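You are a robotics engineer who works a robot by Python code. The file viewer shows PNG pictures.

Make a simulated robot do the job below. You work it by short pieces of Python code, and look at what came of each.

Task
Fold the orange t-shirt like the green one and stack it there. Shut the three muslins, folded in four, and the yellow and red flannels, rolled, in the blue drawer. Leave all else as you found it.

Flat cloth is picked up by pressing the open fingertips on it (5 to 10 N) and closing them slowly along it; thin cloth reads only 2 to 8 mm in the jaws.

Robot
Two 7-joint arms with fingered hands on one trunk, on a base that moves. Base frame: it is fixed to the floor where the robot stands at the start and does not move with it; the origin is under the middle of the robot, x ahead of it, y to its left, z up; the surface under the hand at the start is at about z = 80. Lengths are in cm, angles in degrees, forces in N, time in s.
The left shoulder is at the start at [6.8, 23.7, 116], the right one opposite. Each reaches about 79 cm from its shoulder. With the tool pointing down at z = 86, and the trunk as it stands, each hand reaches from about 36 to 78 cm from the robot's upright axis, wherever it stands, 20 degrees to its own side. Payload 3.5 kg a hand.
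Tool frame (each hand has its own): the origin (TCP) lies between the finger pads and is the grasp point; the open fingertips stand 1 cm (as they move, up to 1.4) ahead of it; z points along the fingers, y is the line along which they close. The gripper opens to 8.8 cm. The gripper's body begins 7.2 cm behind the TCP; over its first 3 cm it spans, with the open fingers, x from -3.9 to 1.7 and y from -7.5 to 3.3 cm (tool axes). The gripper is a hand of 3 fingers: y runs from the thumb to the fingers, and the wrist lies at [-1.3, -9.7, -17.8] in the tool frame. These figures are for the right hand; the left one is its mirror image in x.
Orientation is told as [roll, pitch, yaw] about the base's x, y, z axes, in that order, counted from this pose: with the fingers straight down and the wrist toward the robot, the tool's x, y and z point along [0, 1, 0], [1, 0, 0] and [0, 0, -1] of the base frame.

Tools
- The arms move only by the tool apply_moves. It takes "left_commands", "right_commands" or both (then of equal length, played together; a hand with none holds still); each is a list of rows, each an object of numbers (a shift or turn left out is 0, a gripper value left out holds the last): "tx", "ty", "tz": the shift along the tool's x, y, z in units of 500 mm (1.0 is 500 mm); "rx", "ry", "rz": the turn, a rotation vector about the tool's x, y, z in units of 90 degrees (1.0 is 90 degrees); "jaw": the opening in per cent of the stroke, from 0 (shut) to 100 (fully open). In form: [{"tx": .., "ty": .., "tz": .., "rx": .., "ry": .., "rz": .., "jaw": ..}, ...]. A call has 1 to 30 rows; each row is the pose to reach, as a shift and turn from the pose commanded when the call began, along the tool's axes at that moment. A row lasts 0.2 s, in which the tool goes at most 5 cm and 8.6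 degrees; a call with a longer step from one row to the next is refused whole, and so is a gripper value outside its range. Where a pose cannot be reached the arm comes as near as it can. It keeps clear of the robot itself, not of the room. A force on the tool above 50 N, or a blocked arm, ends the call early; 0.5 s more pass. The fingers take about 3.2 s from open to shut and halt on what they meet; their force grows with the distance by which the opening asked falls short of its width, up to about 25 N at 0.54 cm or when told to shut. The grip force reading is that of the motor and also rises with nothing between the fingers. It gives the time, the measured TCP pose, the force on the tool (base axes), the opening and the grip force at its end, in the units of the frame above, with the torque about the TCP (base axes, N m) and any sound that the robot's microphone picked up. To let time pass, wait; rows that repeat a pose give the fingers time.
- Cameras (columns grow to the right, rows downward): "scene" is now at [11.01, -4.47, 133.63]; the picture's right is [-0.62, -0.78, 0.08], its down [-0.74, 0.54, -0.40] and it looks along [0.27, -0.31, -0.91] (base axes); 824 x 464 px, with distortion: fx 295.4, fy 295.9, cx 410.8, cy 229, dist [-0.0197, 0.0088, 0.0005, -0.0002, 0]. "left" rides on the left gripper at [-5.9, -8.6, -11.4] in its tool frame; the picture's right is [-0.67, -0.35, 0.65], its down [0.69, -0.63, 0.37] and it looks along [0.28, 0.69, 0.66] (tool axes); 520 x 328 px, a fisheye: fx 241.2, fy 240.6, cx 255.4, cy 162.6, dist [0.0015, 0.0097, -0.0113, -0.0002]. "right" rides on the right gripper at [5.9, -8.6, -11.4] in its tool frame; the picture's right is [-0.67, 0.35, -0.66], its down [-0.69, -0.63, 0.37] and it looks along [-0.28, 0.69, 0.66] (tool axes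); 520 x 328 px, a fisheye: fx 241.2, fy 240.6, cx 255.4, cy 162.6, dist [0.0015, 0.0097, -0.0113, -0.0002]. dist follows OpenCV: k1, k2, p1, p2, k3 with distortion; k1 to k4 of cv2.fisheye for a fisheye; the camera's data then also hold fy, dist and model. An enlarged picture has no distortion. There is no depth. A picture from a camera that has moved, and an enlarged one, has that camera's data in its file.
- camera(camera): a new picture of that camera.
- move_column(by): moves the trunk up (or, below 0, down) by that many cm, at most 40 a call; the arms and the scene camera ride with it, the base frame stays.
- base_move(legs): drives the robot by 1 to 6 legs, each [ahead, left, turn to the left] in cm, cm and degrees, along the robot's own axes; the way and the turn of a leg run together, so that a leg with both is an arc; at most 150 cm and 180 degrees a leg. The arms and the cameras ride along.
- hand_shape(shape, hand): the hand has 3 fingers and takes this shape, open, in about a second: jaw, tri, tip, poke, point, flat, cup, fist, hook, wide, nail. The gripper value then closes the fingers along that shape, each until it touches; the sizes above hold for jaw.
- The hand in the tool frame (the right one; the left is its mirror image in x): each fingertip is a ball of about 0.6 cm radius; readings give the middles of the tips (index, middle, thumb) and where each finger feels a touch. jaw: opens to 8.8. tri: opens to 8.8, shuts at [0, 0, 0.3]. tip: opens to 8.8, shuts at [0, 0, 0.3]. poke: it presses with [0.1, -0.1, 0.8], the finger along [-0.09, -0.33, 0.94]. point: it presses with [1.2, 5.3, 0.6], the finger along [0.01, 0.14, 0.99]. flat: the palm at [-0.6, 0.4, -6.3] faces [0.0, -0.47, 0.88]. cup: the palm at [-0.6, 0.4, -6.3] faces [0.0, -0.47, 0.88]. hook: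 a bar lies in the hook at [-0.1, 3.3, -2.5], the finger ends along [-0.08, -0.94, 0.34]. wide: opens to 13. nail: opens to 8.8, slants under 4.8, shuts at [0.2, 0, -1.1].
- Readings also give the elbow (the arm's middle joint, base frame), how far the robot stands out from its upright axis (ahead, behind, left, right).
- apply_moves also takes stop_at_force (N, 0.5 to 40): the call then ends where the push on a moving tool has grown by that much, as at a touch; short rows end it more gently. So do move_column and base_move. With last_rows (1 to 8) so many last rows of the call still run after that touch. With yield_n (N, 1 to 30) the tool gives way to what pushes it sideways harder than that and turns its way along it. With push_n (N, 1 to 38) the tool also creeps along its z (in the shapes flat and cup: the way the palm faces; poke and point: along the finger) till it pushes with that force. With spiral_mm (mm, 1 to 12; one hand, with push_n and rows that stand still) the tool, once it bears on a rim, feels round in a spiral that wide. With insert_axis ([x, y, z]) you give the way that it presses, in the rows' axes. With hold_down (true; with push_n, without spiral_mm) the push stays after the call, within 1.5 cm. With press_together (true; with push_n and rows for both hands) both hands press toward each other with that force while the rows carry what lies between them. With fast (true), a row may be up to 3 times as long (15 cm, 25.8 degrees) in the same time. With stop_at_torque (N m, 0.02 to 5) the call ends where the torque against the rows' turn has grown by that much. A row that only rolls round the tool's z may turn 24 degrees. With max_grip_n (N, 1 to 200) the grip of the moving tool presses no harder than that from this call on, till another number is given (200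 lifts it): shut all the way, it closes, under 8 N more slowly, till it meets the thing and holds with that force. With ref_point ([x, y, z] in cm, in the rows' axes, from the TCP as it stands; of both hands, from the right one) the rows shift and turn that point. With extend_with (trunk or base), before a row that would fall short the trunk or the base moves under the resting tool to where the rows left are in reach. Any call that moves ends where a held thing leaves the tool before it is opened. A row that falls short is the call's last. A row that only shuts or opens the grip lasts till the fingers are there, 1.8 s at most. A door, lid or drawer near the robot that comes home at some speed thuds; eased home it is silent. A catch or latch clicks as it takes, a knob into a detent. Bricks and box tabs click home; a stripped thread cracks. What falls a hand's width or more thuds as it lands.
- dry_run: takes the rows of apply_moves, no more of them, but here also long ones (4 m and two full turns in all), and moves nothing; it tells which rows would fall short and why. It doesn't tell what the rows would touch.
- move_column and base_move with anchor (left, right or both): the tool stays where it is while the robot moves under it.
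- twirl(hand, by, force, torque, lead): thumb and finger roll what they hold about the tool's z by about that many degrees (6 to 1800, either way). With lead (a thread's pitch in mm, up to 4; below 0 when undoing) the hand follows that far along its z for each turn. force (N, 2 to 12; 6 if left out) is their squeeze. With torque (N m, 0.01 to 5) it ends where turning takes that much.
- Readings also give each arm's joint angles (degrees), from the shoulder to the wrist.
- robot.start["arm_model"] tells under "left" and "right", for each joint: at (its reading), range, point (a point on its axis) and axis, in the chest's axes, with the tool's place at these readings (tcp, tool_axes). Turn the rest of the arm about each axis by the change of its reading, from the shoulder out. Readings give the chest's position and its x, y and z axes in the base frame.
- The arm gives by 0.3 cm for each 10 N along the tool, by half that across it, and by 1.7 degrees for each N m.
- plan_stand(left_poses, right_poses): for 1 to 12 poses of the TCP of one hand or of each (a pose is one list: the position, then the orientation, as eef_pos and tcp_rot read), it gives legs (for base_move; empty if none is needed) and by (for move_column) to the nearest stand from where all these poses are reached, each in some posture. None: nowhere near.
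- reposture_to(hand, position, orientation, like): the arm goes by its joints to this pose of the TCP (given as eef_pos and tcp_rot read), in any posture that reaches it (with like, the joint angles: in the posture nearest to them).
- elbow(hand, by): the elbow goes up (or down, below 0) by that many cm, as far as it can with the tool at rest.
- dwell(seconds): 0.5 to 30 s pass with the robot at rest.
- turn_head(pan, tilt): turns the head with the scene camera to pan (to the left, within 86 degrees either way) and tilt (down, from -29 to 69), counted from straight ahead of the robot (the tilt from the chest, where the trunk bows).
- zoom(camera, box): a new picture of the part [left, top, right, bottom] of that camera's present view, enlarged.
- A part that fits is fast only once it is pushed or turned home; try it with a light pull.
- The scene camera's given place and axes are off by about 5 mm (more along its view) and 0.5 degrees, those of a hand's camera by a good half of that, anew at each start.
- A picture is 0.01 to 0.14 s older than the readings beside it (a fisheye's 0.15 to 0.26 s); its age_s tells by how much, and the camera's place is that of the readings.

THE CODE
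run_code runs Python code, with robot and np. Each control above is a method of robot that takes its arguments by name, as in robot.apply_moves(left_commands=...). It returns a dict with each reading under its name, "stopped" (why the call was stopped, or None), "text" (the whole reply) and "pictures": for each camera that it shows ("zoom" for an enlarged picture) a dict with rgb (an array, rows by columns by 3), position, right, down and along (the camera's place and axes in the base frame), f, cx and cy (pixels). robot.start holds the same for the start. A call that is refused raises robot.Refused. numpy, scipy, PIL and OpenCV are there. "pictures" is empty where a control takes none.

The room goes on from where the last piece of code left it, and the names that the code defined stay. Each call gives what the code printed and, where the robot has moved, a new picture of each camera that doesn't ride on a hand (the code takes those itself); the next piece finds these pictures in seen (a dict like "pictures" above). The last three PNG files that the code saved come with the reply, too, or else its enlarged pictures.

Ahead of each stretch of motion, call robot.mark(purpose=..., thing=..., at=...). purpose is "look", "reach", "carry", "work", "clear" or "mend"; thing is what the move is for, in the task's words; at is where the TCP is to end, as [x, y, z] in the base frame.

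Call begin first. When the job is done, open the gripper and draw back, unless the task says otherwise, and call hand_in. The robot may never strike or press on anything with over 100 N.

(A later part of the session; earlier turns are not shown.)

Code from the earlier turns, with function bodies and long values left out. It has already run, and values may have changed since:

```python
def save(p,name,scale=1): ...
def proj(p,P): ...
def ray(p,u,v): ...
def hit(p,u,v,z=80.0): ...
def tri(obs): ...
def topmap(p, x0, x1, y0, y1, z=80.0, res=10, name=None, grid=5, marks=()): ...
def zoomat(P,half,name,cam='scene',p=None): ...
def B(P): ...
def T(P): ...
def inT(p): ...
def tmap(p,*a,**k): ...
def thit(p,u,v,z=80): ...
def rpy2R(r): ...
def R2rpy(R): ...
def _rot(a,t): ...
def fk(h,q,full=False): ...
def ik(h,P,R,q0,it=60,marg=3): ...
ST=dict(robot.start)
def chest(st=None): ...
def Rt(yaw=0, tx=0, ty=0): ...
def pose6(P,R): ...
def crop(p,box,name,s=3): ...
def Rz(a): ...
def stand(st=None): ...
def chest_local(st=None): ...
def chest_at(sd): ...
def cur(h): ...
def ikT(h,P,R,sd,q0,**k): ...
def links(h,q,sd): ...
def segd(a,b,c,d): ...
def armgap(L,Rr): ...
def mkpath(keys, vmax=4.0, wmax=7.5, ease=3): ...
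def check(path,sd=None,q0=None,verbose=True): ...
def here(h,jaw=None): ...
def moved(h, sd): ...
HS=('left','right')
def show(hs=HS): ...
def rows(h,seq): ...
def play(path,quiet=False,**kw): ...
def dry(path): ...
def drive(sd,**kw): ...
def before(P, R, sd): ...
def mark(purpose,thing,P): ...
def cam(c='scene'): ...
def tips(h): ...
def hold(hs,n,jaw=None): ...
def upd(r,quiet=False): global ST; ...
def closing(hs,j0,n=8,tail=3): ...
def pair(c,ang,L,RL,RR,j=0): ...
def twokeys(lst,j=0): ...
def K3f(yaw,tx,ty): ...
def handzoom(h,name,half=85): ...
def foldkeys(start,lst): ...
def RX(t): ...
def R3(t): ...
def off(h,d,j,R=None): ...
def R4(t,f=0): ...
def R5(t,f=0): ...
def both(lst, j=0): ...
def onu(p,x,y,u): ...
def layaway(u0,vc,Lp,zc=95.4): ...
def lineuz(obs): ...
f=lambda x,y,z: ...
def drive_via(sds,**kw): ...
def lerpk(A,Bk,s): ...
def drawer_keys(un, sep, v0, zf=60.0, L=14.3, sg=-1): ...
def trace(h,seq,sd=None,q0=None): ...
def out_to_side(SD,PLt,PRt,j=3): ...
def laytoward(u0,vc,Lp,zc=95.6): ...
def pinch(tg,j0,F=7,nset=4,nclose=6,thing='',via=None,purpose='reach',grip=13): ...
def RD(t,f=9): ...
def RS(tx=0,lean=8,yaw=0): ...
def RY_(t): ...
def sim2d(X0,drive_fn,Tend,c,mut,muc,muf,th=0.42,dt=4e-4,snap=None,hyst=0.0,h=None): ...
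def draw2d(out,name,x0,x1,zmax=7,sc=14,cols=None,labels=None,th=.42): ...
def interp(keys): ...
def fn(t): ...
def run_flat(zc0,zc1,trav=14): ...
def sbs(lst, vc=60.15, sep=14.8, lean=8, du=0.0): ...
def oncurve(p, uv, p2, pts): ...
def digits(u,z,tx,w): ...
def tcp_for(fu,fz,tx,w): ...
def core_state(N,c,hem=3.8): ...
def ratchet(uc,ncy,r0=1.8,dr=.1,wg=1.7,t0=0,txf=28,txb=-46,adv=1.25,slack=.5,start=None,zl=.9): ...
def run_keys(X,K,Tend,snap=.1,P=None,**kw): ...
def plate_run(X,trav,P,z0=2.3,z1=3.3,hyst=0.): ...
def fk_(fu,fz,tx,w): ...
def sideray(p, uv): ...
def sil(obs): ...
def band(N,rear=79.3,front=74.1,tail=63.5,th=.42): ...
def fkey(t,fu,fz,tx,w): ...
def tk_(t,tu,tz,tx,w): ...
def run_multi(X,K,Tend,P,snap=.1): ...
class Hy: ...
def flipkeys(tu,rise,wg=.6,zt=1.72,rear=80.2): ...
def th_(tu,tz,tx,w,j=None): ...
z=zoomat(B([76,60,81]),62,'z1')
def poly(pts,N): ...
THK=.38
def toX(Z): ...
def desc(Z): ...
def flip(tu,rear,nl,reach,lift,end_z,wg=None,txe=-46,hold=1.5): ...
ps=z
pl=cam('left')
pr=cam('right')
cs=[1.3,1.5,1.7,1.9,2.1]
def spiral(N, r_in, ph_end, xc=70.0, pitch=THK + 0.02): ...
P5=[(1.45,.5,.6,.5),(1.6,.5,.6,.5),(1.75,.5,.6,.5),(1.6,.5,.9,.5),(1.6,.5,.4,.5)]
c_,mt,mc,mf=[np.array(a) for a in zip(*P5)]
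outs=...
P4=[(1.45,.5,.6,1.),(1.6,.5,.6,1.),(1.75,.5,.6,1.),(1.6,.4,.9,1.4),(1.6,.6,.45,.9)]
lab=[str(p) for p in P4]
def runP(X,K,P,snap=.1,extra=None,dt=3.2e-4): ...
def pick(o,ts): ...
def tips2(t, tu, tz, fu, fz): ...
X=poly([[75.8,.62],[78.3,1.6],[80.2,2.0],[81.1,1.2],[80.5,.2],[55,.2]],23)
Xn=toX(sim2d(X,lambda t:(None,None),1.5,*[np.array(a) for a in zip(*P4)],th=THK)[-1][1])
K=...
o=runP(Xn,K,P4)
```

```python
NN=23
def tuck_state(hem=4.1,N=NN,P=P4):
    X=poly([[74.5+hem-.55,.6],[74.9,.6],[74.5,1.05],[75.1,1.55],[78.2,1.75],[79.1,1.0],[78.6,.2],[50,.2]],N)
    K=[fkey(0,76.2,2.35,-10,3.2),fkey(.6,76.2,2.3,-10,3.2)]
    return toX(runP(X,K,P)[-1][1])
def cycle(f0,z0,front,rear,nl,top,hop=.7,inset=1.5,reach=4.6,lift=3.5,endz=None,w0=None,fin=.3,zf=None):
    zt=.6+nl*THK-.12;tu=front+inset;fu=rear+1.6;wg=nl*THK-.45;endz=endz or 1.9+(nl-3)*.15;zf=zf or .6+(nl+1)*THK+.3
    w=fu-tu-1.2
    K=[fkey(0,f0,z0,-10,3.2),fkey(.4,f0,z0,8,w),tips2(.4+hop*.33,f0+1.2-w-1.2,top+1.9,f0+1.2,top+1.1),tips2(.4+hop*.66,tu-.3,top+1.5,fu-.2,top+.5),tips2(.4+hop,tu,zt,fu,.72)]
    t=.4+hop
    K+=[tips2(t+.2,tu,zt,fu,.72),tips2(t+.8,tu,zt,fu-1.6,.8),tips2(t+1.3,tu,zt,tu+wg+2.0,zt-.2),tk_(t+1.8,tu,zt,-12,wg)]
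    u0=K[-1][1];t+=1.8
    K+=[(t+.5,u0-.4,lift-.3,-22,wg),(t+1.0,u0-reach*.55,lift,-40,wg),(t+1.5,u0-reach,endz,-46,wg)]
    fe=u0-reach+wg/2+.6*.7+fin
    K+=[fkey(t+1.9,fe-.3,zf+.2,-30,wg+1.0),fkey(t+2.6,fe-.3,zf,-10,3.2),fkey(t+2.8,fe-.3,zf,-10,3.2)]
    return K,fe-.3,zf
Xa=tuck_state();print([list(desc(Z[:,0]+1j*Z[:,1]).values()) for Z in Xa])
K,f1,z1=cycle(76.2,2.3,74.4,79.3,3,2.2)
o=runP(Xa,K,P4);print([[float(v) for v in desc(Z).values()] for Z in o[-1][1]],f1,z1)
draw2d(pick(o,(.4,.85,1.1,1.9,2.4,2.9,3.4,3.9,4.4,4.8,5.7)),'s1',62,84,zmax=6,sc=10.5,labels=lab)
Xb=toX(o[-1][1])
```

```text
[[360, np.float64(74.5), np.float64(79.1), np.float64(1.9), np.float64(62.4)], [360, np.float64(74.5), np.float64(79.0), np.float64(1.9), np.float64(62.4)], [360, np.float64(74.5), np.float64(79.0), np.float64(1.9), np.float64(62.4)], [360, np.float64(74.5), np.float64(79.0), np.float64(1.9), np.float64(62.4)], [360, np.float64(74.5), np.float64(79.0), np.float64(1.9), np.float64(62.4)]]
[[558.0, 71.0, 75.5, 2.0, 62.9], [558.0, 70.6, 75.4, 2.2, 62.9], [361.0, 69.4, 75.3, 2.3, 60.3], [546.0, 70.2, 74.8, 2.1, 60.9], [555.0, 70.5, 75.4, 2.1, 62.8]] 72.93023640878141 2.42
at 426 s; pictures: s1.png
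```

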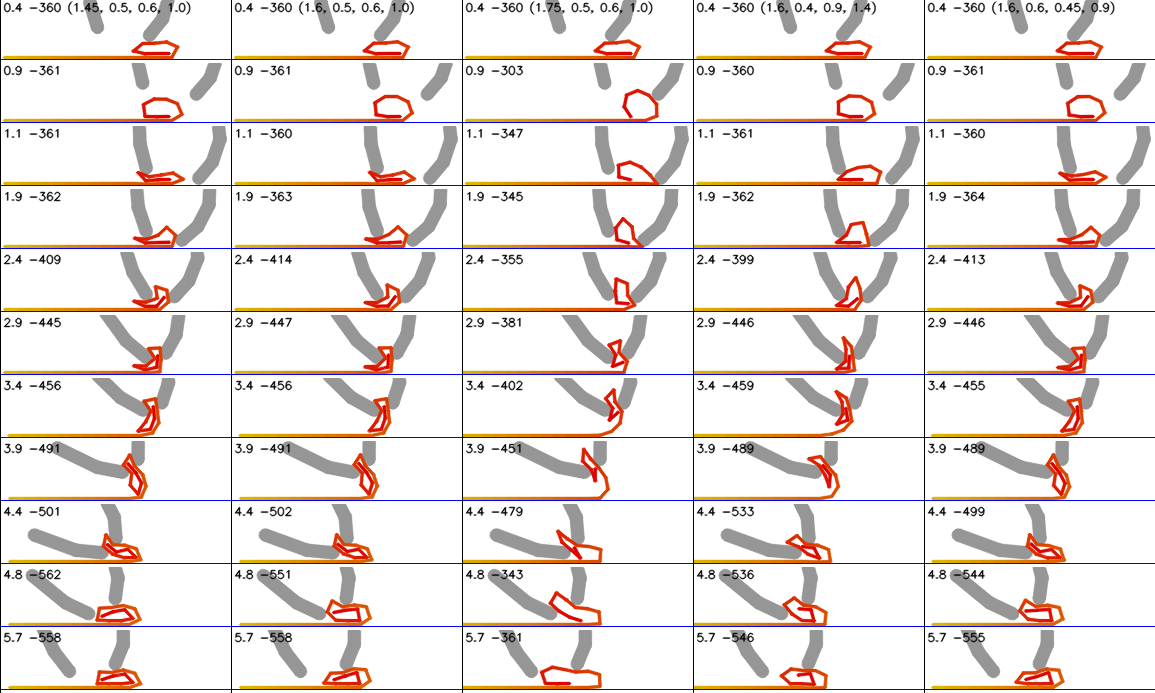

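```python
K,f2,z2=cycle(f1,z1,70.6,75.5,4,2.6,reach=5.0,lift=3.8)
K+=[fkey(K[-1][0]+.6,f2,6,-10,3.2),fkey(K[-1][0]+2.5,f2,6,-10,3.2)]
o=runP(Xb,K,P4);print([[float(v) for v in desc(Z).values()] for Z in o[-1][1]],f2,z2)
draw2d(pick(o,(.85,1.1,1.9,2.4,2.9,3.4,3.9,4.4,4.8,5.7,8.2)),'s1',58,80,zmax=6,sc=10.5,labels=lab)
z=zoomat(B([70,60,80.5]),75,None)
tmap(z,58,84,45,76,z=80.25,res=30,name='map',grid=2)
```

```text
[[569.0, 70.3, 74.9, 2.4, 62.6], [360.0, 70.7, 76.2, 2.5, 61.7], [361.0, 66.8, 73.7, 2.6, 59.9], [360.0, 68.9, 75.2, 2.5, 59.4], [360.0, 68.9, 75.0, 2.3, 61.2]] 69.10788005388697 2.8
at 426 s; pictures: s1.png, map.png
```

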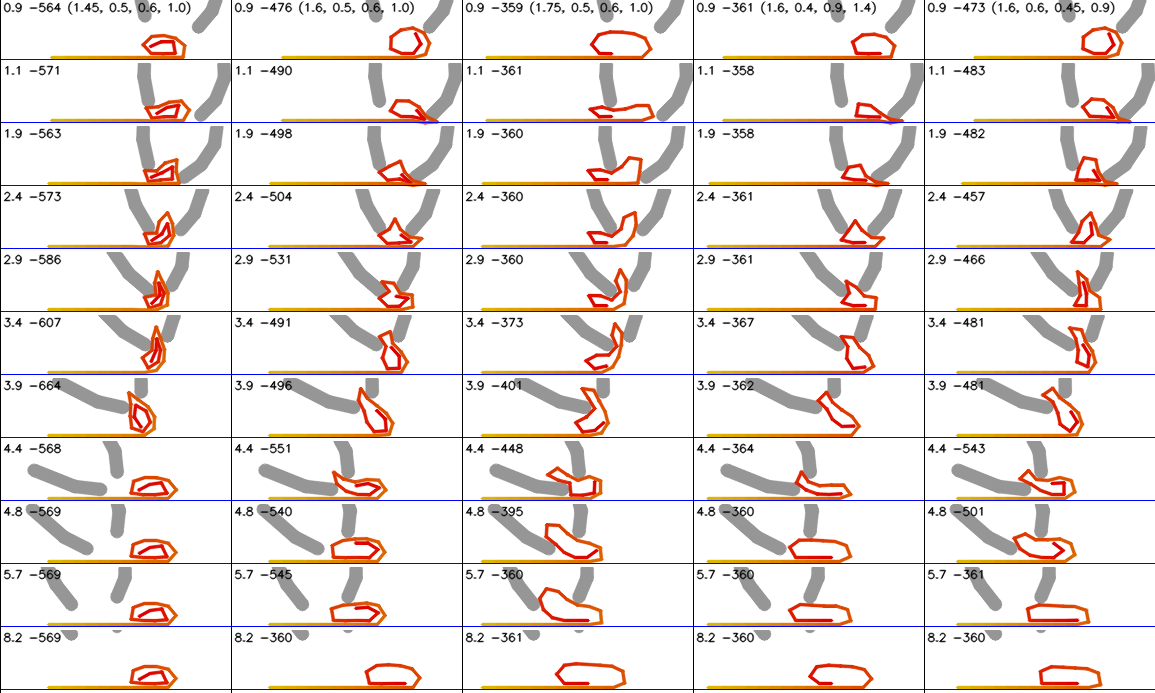

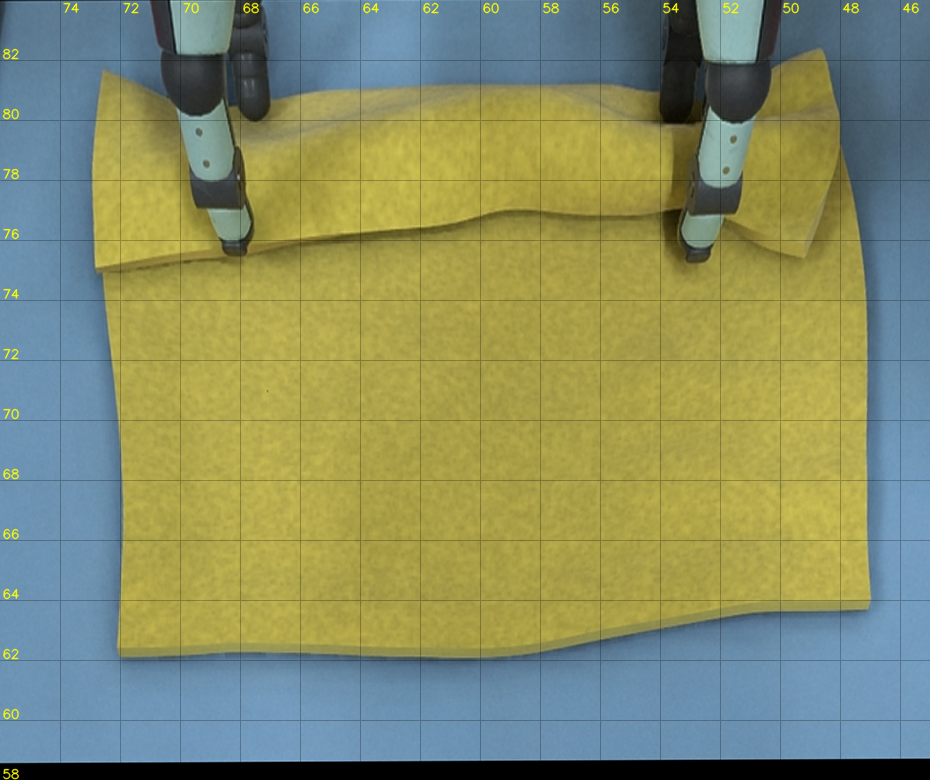

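```python
def flat_run(X,g0,g1,uc=76.8,trav=11.5,sl=5,P=P4,Lp=12.5,v=8,lift=True):
    c_,mt,mc,mf=[np.array(a,float) for a in zip(*P)];e=np.exp(-1j*np.radians(sl));Tm=2*trav/v
    k=interp([(0,0,1.0),(.4,0,0),(.4+Tm,1,0),(.7+Tm,1,0),(1.7+Tm,1,3),(3.2+Tm,1,3)])
    def fn(t):
        a,dz=k(t);s=a*trav;c=uc-s+1j*(g0+(g1-g0)*a+.6+dz);heel=c-(s+.7)*e
        return np.array([[heel,heel+Lp*e]]),None
    return sim2d(X,fn,3.2+Tm,c_,mt,mc,mf,snap=.02,th=THK,dt=3.2e-4),Tm
outs=[]
for g0,g1 in ((1.35,2.0),(1.7,2.4),(2.1,2.9)):
    o,Tm=flat_run(Xa,g0,g1);sel=pick(o,(.4+Tm*.45,.6+Tm,3.2+Tm));outs+=sel
    print(g0,g1,[[desc(Z)['turn'] for Z in x[1]] for x in sel],[desc(Z)['tail'] for Z in sel[1][1]])
draw2d(outs,'s1',54,80,zmax=5.5,sc=9.5,labels=lab)
```

```text
1.35 2.0 [[374, 369, 380, 385, 373], [360, 360, 360, 360, 360], [360, 360, 360, 361, 360]] [np.float64(62.4), np.float64(62.4), np.float64(62.4), np.float64(60.2), np.float64(62.4)]
1.7 2.4 [[383, 385, 376, 540, 384], [360, 361, 360, 760, 360], [360, 361, 360, 575, 360]] [np.float64(62.4), np.float64(62.4), np.float64(62.4), np.float64(57.5), np.float64(62.4)]
2.1 2.9 [[361, 364, 384, 368, 366], [361, 361, 359, 361, 361], [361, 361, 359, 361, 361]] [np.float64(62.4), np.float64(62.4), np.float64(62.4), np.float64(62.4), np.float64(62.4)]
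at 426 s; pictures: s1.png
```

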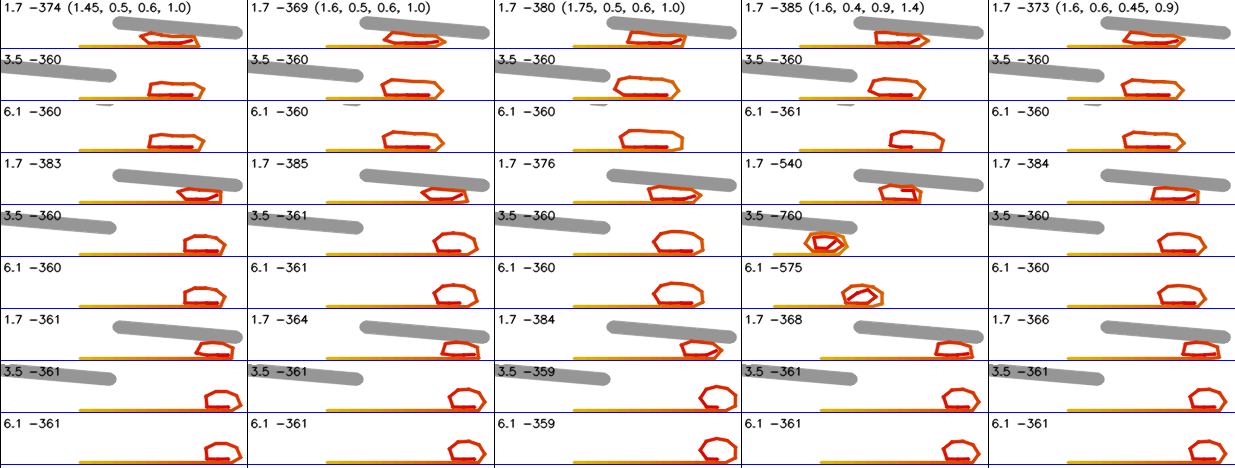

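```python
P6=[(1.45,.5,.6,1.),(1.6,.5,.6,1.),(1.75,.5,.6,1.),(1.9,.5,.6,1.),(1.75,.5,.9,1.)];lab6=[str(p) for p in P6]
def tuck_sim(N,i0,P,back,land=0.):
    c_,mt,mc,mf=[np.array(a,float) for a in zip(*P)];h=25/(N-1);hem=i0*h
    s=np.arange(N)*h;X=np.stack([np.where(s<hem,-.5,0)+0.*s,26-np.abs(s-hem)-hem+.5],1);X[i0,0]=-.25;X[:,1]-=X[:,1].min()-1
    z0=X[i0,1];uL=z0-hem-2.0+land
    k=interp([(0,-.25,z0),(.5,.5,z0-.3),(1,3,z0-3),(2.4,uL-2,hem+2.6),(3,uL,hem+.6),(3.4,uL-.8,hem-.2),(4.2,uL-back,1.6),(5,uL-back,1.6)])
    def fn(t):
        a=k(t);caps=None
        if t>4.3:
            zc=2.45+max(0,t-5.0)*2.5+max(0,4.6-t)*2;p=uL-back+1.6+1j*zc;caps=np.array([[p,p+3j]])
        pin=None
        if t<4.6:
            p=a[0]+1j*a[1]
            pin=([i0],np.array([p])) if t>3.6 else ([i0,i0-1],np.array([p,p+h*np.exp(1j*np.radians(-100+min(t,3)*8))]))
        return caps,pin
    return sim2d(X,fn,8,c_,mt,mc,mf,snap=.02,th=THK,dt=3.2e-4),hem
outs=[];TK={}
for N_,i0,back in ((23,4,4.0),(21,4,4.4),(23,5,5.0),(26,5,4.4)):
    o,hem=tuck_sim(N_,i0,P6,back);sel=pick(o,(3.0,4.9,8));outs+=sel;TK[N_,i0]=sel
    print(N_,round(hem,1),[[float(v) for v in desc(sel[1][1][1]).values()]],[desc(Z)['turn'] for Z in sel[2][1]])
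draw2d(outs,'s1',-1,23,zmax=5.6,sc=10,labels=lab6)
```

```text
23 4.5 [[361.0, 10.6, 16.0, 2.0, 1.1]] [360, 362, 181, 206, 355]
21 5.0 [[360.0, 9.3, 15.0, 1.9, 1.1]] [360, 360, 360, 361, 360]
23 5.7 [[360.0, 7.4, 13.8, 2.0, 1.2]] [360, 360, 360, 361, 360]
26 5.0 [[360.0, 9.3, 15.2, 2.0, 1.2]] [360, 359, 360, 361, 360]
at 426 s; pictures: s1.png
```

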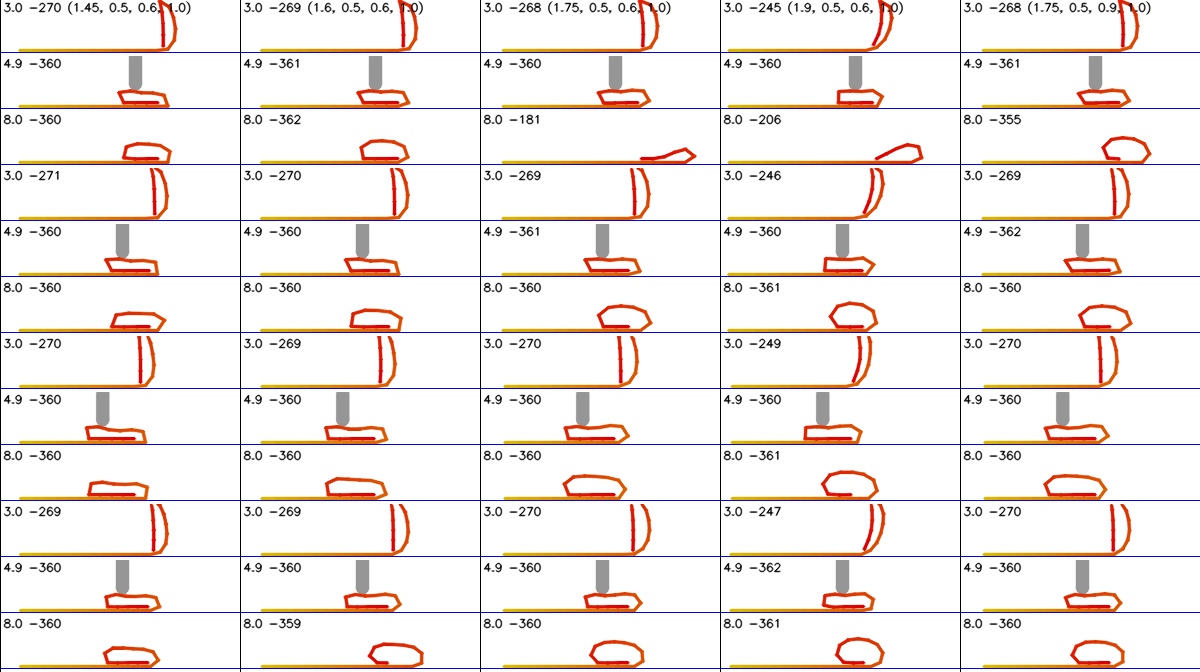

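```python
P7=[(1.45,.5,.6,1.),(1.6,.5,.6,1.),(1.75,.5,.6,1.),(1.6,.4,.9,1.4),(1.75,.6,.45,.9)];lab=[str(p) for p in P7]
for N_,nm in ((23,'s1'),(26,'s2')):
    X=poly([[76.2,.62],[78.3,1.7],[80.2,2.1],[81.2,1.2],[80.6,.2],[55,.2]],N_)
    Xn=toX(sim2d(X,lambda t:(None,None),1.5,*[np.array(a) for a in zip(*P7)],th=THK,dt=3.2e-4)[-1][1])
    print([[float(v) for v in desc(Z[:,0]+1j*Z[:,1]).values()] for Z in Xn])
    tu=77.5
    K=[tips2(0,tu,3.3,83,2.8),tips2(.4,tu,1.25,83,.75),tips2(1.0,tu,1.25,81.3,.8),tips2(1.5,tu,1.25,80.0,1.2),tk_(2.1,tu,1.25,-8,.4),
       (2.6,78.3,3.6,-25,.4),(3.1,78.3,5.0,-44,.4),(3.5,78.2,4.2,-46,.4),(3.9,77.2,3.2,-46,.4),(4.5,75.4,2.0,-46,.4),fkey(4.9,76.0,2.4,-33,1.5),fkey(5.6,76.0,2.35,-10,3.2),fkey(6.4,76,5,-10,3.2),fkey(8,76,5,-10,3.2)]
    o=runP(Xn,K,P7);print([[float(v) for v in desc(Z).values()] for Z in o[-1][1]])
    draw2d(pick(o,(.4,1.5,2.1,3.1,3.5,3.9,4.5,4.9,5.6,8)),nm,62,85,zmax=6.5,sc=10.5,labels=lab)
```

```text
[[180.0, 76.0, 81.3, 1.4, 61.8], [185.0, 76.0, 81.2, 1.7, 61.8], [196.0, 76.0, 81.2, 1.9, 61.8], [185.0, 76.0, 81.2, 1.7, 61.7], [196.0, 76.0, 81.2, 1.9, 61.8]]
[[180.0, 76.3, 81.1, 1.5, 61.6], [191.0, 77.2, 81.9, 1.7, 62.3], [361.0, 74.2, 78.6, 2.9, 62.7], [193.0, 77.5, 82.2, 1.8, 62.5], [360.0, 72.8, 78.2, 2.8, 63.3]]
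[[180.0, 76.0, 81.2, 1.6, 61.8], [184.0, 76.0, 81.2, 1.7, 61.8], [195.0, 76.0, 81.1, 2.0, 61.8], [184.0, 76.0, 81.2, 1.7, 61.8], [195.0, 76.0, 81.1, 2.0, 61.8]]
[[359.0, 75.3, 80.4, 2.4, 63.2], [360.0, 73.2, 78.3, 2.6, 63.3], [192.0, 77.0, 82.4, 2.0, 63.3], [361.0, 74.3, 79.0, 2.7, 62.9], [194.0, 76.8, 82.3, 2.1, 63.2]]
at 426 s; pictures: s1.png, s2.png
```

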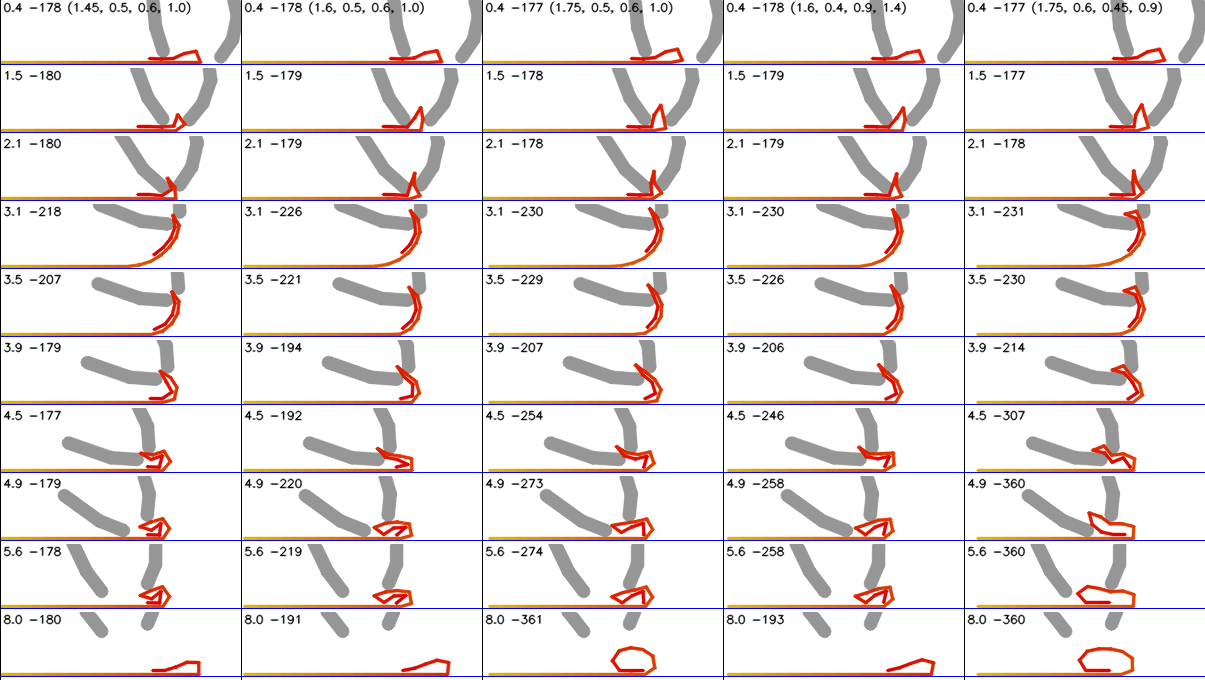

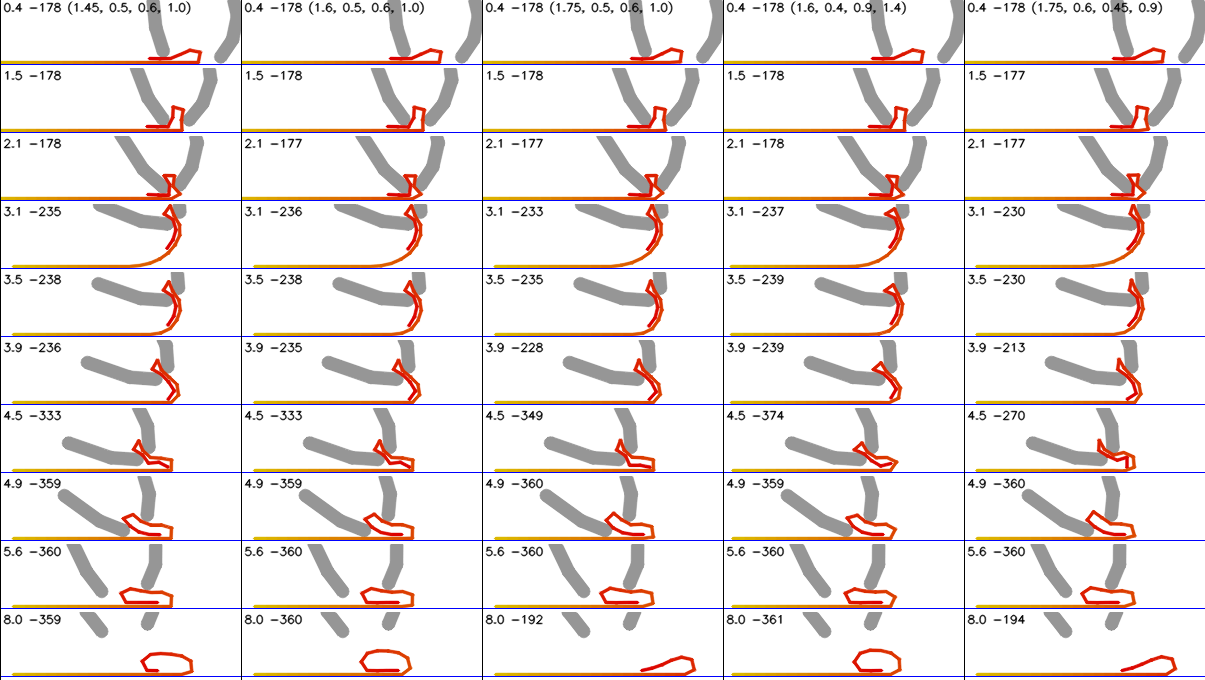

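```python
def t2(tu,tz,fu,fz,j=None):
    _,u,z,tx,w=tips2(0,tu,tz,fu,fz);return (u,z,tx,w if j is None else j)
VC,SEP,LEAN=60.3,18.0,5
A=sbs([t2(75.7,83.6,81.0,82.7)],vc=VC,sep=15.6,lean=7);Bk=sbs([t2(77.3,83.5,83.0,82.9)],vc=VC,sep=SEP,lean=LEAN)
pa=mkpath({h:[here(h)]+A[h]+Bk[h] for h in HS},vmax=1.8,ease=1)
q,e,g=check(pa)
pb=sbs([t2(77.5,81.25,83.2,80.75)],vc=VC,sep=SEP,lean=LEAN);q,e2,g=check(pb,q0=q)
if max(e,e2)<.3:
    mark('mend','yellow flannel',pb['right'][-1][0])
    r=play(pa)
    z=zoomat(B([76,60,81]),62,'z1')
    pl=cam('left');pr=cam('right')
    a=tmap(pl,70,88,46,74,z=80.8,res=22,name='ml',grid=2);b=tmap(pr,70,88,46,74,z=80.8,res=22,name='mr',grid=2)
```

```text
N 3 err {'left': (np.float64(0.01), 2), 'right': (np.float64(0.01), 1)} gap 1.9 0 low 93.8 jump 3 {'left': [76.0, 19.0, -59.0, 40.0, 70.0, -64.0, 57.0], 'right': [76.0, 23.0, -62.0, 43.0, 72.0, -63.0, 59.0]}
N 1 err {'left': (np.float64(0.01), 0), 'right': (np.float64(0.02), 0)} gap 3.6 0 low 91.5 jump 5 {'left': [76.0, 17.0, -60.0, 35.0, 68.0, -59.0, 55.0], 'right': [75.0, 20.0, -63.0, 39.0, 70.0, -58.0, 57.0]}
t427.7 l P[80.1  69.39 82.93] rpy[-5.  6.  0.] F[ 1.1  0.3 -2.8] open 4.58 grip 0.1 q[75, 21, -59, 44, 69, -65, 60]
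t427.7 r P[80.05 51.25 82.94] rpy[ 5.  6. -0.] F[ 1.7 -0.3 -1.5] open 4.5 grip 0.0 q[76, 24, -62, 46, 72, -64, 62]
at 428 s; pictures: scene, z1.png, ml.png, mr.png
```

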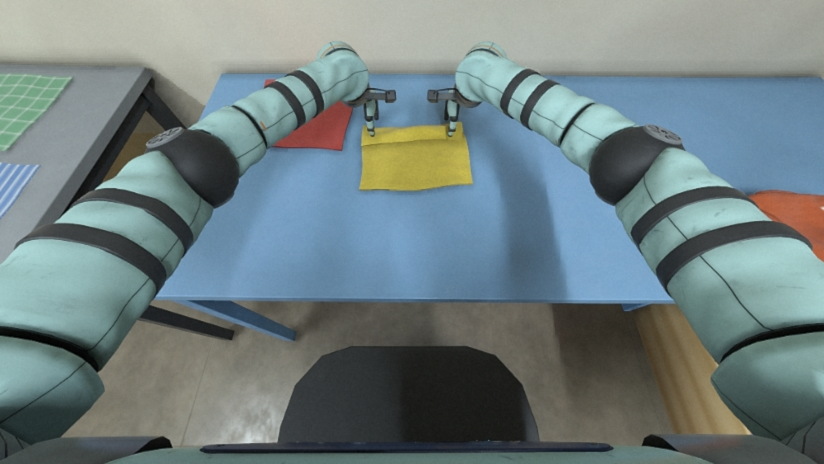

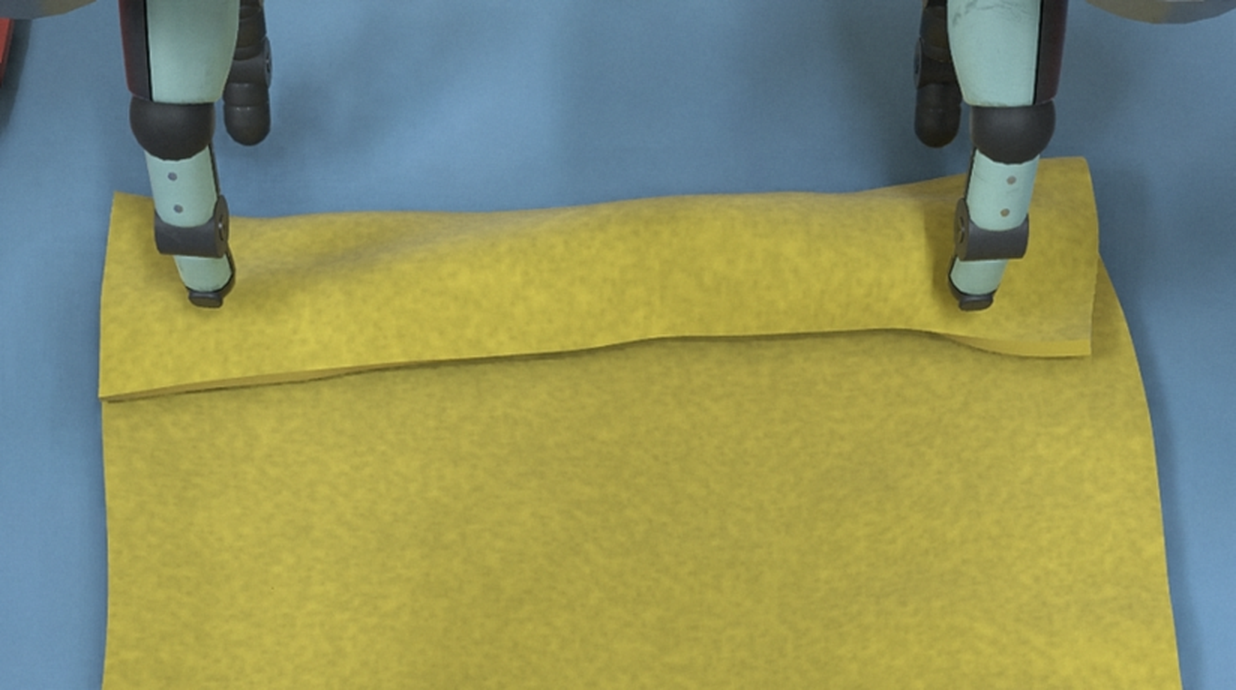

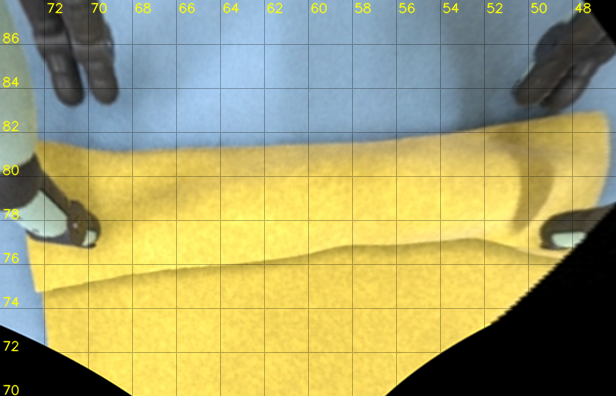

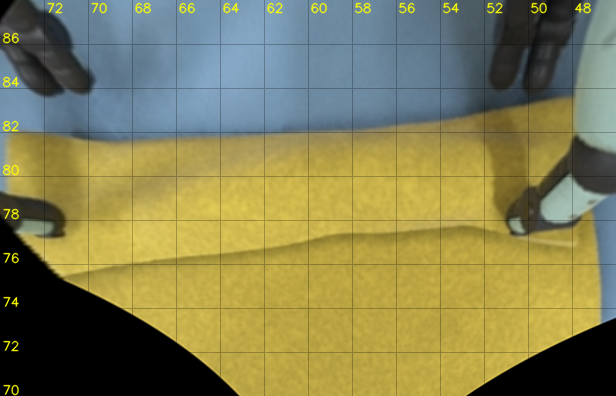

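```python
def two(fl,fr,vl,vr,lean=5):
    return {'left':[(np.array([u,vl,z]),RS(tx,lean)['left'],j) for u,z,tx,j in fl],'right':[(np.array([u,vr,z]),RS(tx,lean)['right'],j) for u,z,tx,j in fr]}
def sweep(tu,fu,zt,wg=.75):
    zf=80.7;w0=fu-tu;pre=[t2(tu,zt+.9,fu,zf+.9),t2(tu,zt,fu,zf)]
    n=int(np.ceil((w0-2.5)/.5));out=[]
    for d in np.linspace(w0,2.5,n+1)[1:]:
        a=np.clip((w0-d-1.9)/(w0-1.9-2.0),0,1);out.append(t2(tu,zt,tu+d,zf+a*(zt+.25-zf)))
    out+=[th_(tu,zt,-5,wg+.15,0),th_(tu,zt,-9,wg,0),th_(tu,zt,-9,wg,0)]
    return pre,out
preL,swL=sweep(77.0,82.4,81.15);preR,swR=sweep(78.3,83.6,81.15)
path=two(preL+swL,preR+swR,69.4,51.3)
print(np.round(preL+swL,2))
q,e,g=check(path);dry(path)
if e<.3:
    mark('mend','yellow flannel',path['right'][-1][0])
    r=play(path,max_grip_n=12)
    for h in HS: print(h,ST[h+'_fingertips'])
    z=zoomat(B([76,60,81]),62,'z1')
    save(cam('right'),'hr',2);save(cam('left'),'hl',2)
```

```text
[[79.72 82.03  4.76  4.22]
 [79.72 81.13  4.76  4.22]
 [79.48 81.14  5.23  3.74]
 [79.24 81.15  5.8   3.26]
 [79.   81.16  6.5   2.78]
 [78.76 81.18  7.14  2.29]
 [78.51 81.3   4.01  1.79]
 [78.25 81.43 -0.38  1.3 ]
 [78.02 81.52 -5.    0.  ]
 [77.92 81.58 -9.    0.  ]
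 [77.92 81.58 -9.    0.  ]]
N 11 err {'left': (np.float64(0.01), 2), 'right': (np.float64(0.02), 6)} gap 3.8 0 low 89.7 jump 9 {'left': [66.0, 29.0, -63.0, 68.0, 43.0, -60.0, 82.0], 'right': [68.0, 30.0, -67.0, 64.0, 45.0, -56.0, 82.0]}
dry: every row is in reach
left fingertips at the last pose, as now bent (base frame): [[91.0, 54.7, 81.7], [91.2, 56.1, 81.7], [85.3, 56.2, 80.9]]
right fingertips at the last pose, as now bent (base frame): [[89.5, 37.7, 81.8], [89.4, 36.4, 81.6], [83.8, 38.1, 80.9]]
t431.1 l P[77.93 69.41 81.65] rpy[-5. -9. -0.] F[0.3 2.  0. ] open 1.4 grip 12.0 q[66, 30, -64, 68, 43, -60, 83]
t431.1 r P[79.27 51.26 81.61] rpy[ 4. -9.  0.] F[-0.6  0.3  0.8] open 1.1 grip 12.6 q[70, 30, -68, 64, 46, -56, 83]
left [[-0.6, 0.94, 0.17], [0.93, 1.15, 0.23], [-0.16, -0.58, 0.04]]
right [[0.45, 1.04, 0.27], [-0.97, 1.22, 0.28], [0.11, -0.74, 0.12]]
at 431 s; pictures: scene, z1.png, hr.png, hl.png
```

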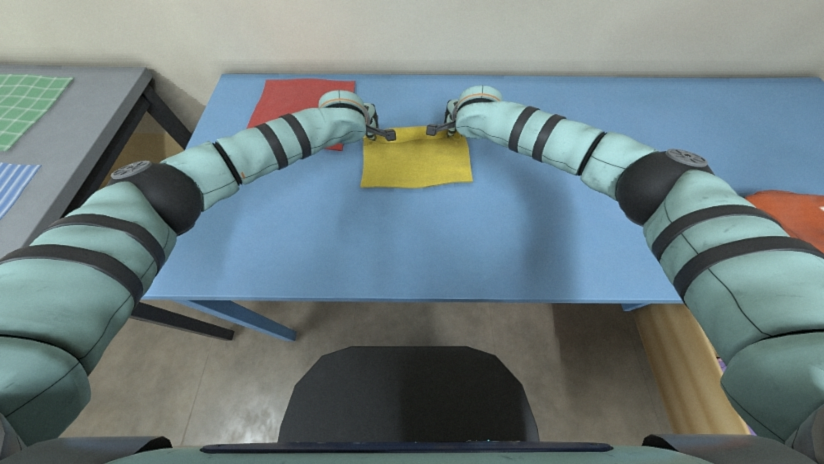

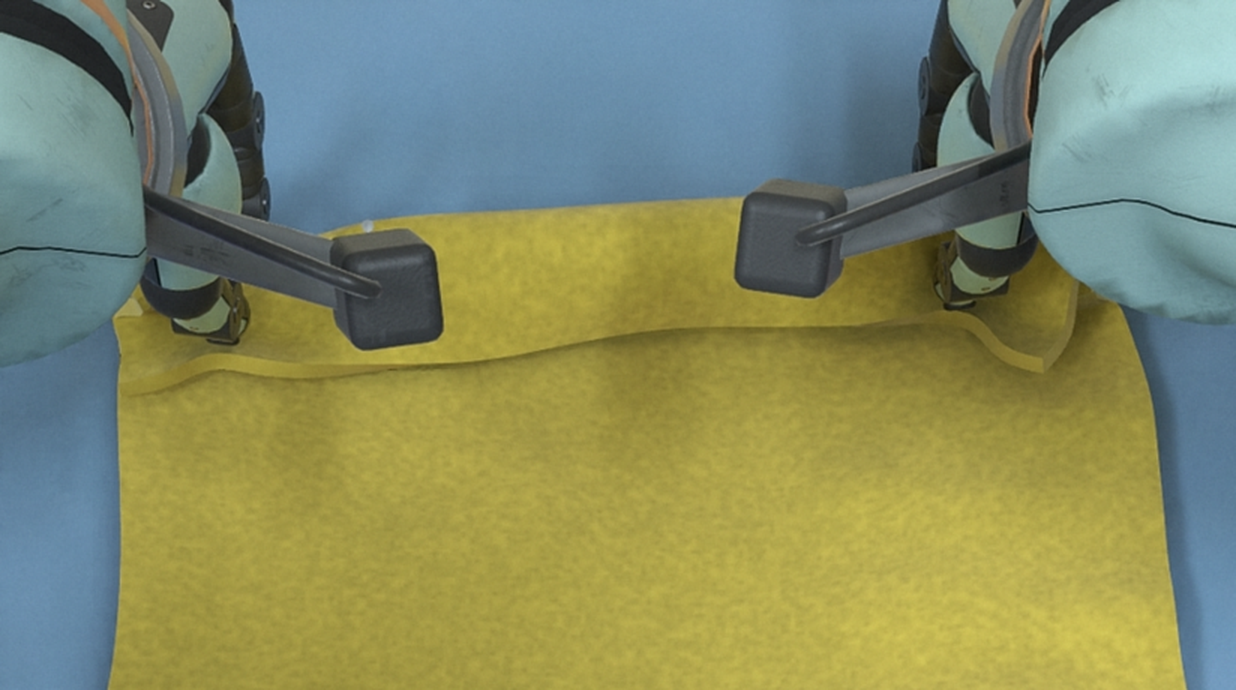

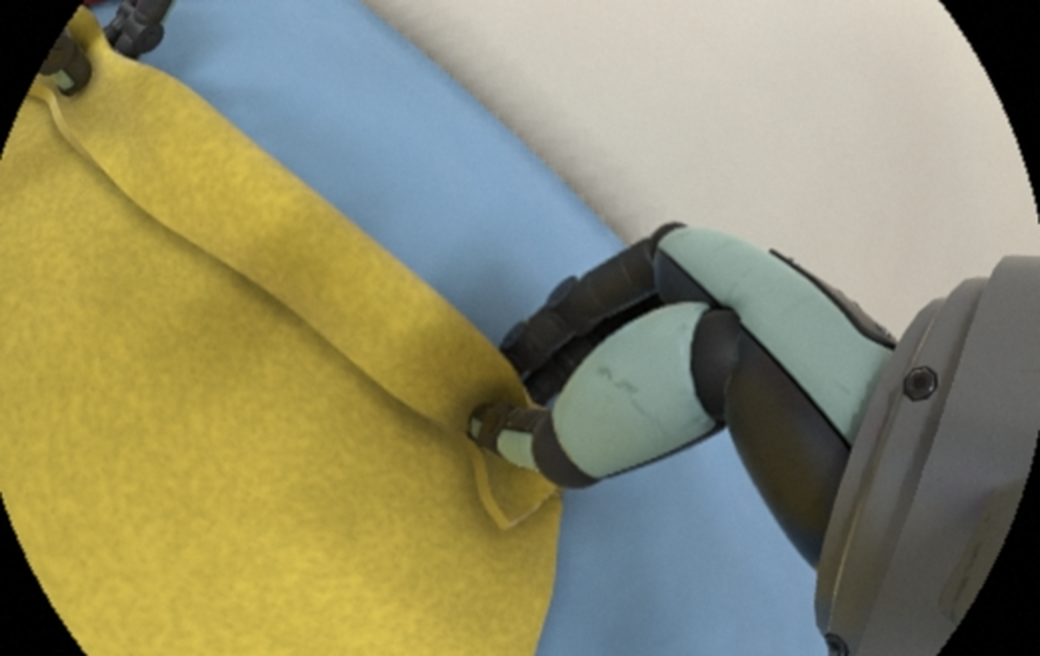

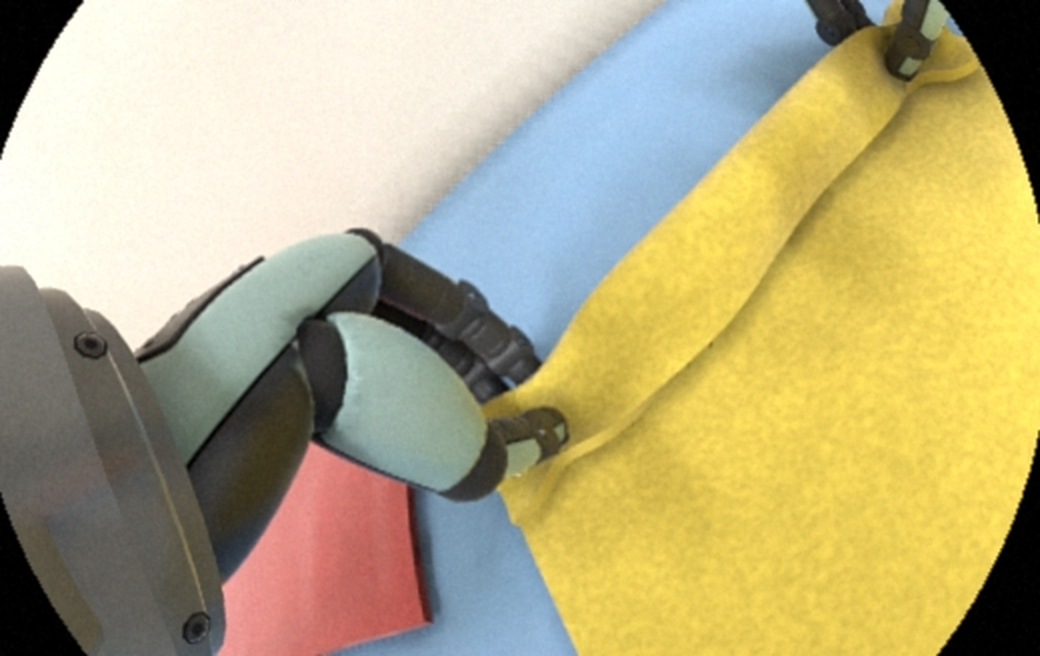

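```python
fl=[(77.9,83.2,-18,0),(77.6,84.9,-33,0),(77.0,85.4,-46,0)];fr=[(79.1,83.2,-18,0),(78.7,84.9,-33,0),(78.0,85.4,-46,0)]
Kk=two(fl,fr,69.5,51.15)
path=mkpath({h:[here(h,0)]+Kk[h] for h in HS},vmax=1.4,ease=2)
q,e,g=check(path)
mark('work','yellow flannel',path['right'][-1][0])
r=play(path)
for h in HS: print(h,ST[h+'_fingertips'])
z=zoomat(B([75,60,82]),66,'z1')
save(cam('right'),'hr',2);save(cam('left'),'hl',2)
```

```text
N 6 err {'left': (np.float64(0.01), 4), 'right': (np.float64(0.01), 4)} gap 3.9 0 low 85.2 jump 13 {'left': [51.0, 31.0, -61.0, 81.0, -19.0, -60.0, 116.0], 'right': [53.0, 32.0, -63.0, 80.0, -19.0, -60.0, 119.0]}
t432.8 l P[76.97 69.49 85.37] rpy[ -5. -46.   0.] F[ 3.4  1.6 -0.9] open 1.3 grip 12.5 q[51, 31, -62, 82, -19, -61, 117]
t432.8 r P[78.   51.23 85.39] rpy[  5. -46.  -0.] F[-0.5  1.4 -1. ] open 0.93 grip 12.1 q[53, 32, -63, 81, -19, -60, 119]
left [[-0.54, 1.12, 0.31], [0.93, 1.15, 0.23], [-0.17, -0.5, 0.04]]
right [[0.54, 1.11, 0.43], [-0.97, 1.22, 0.28], [0.12, -0.46, 0.14]]
at 433 s; pictures: scene, z1.png, hr.png, hl.png
```

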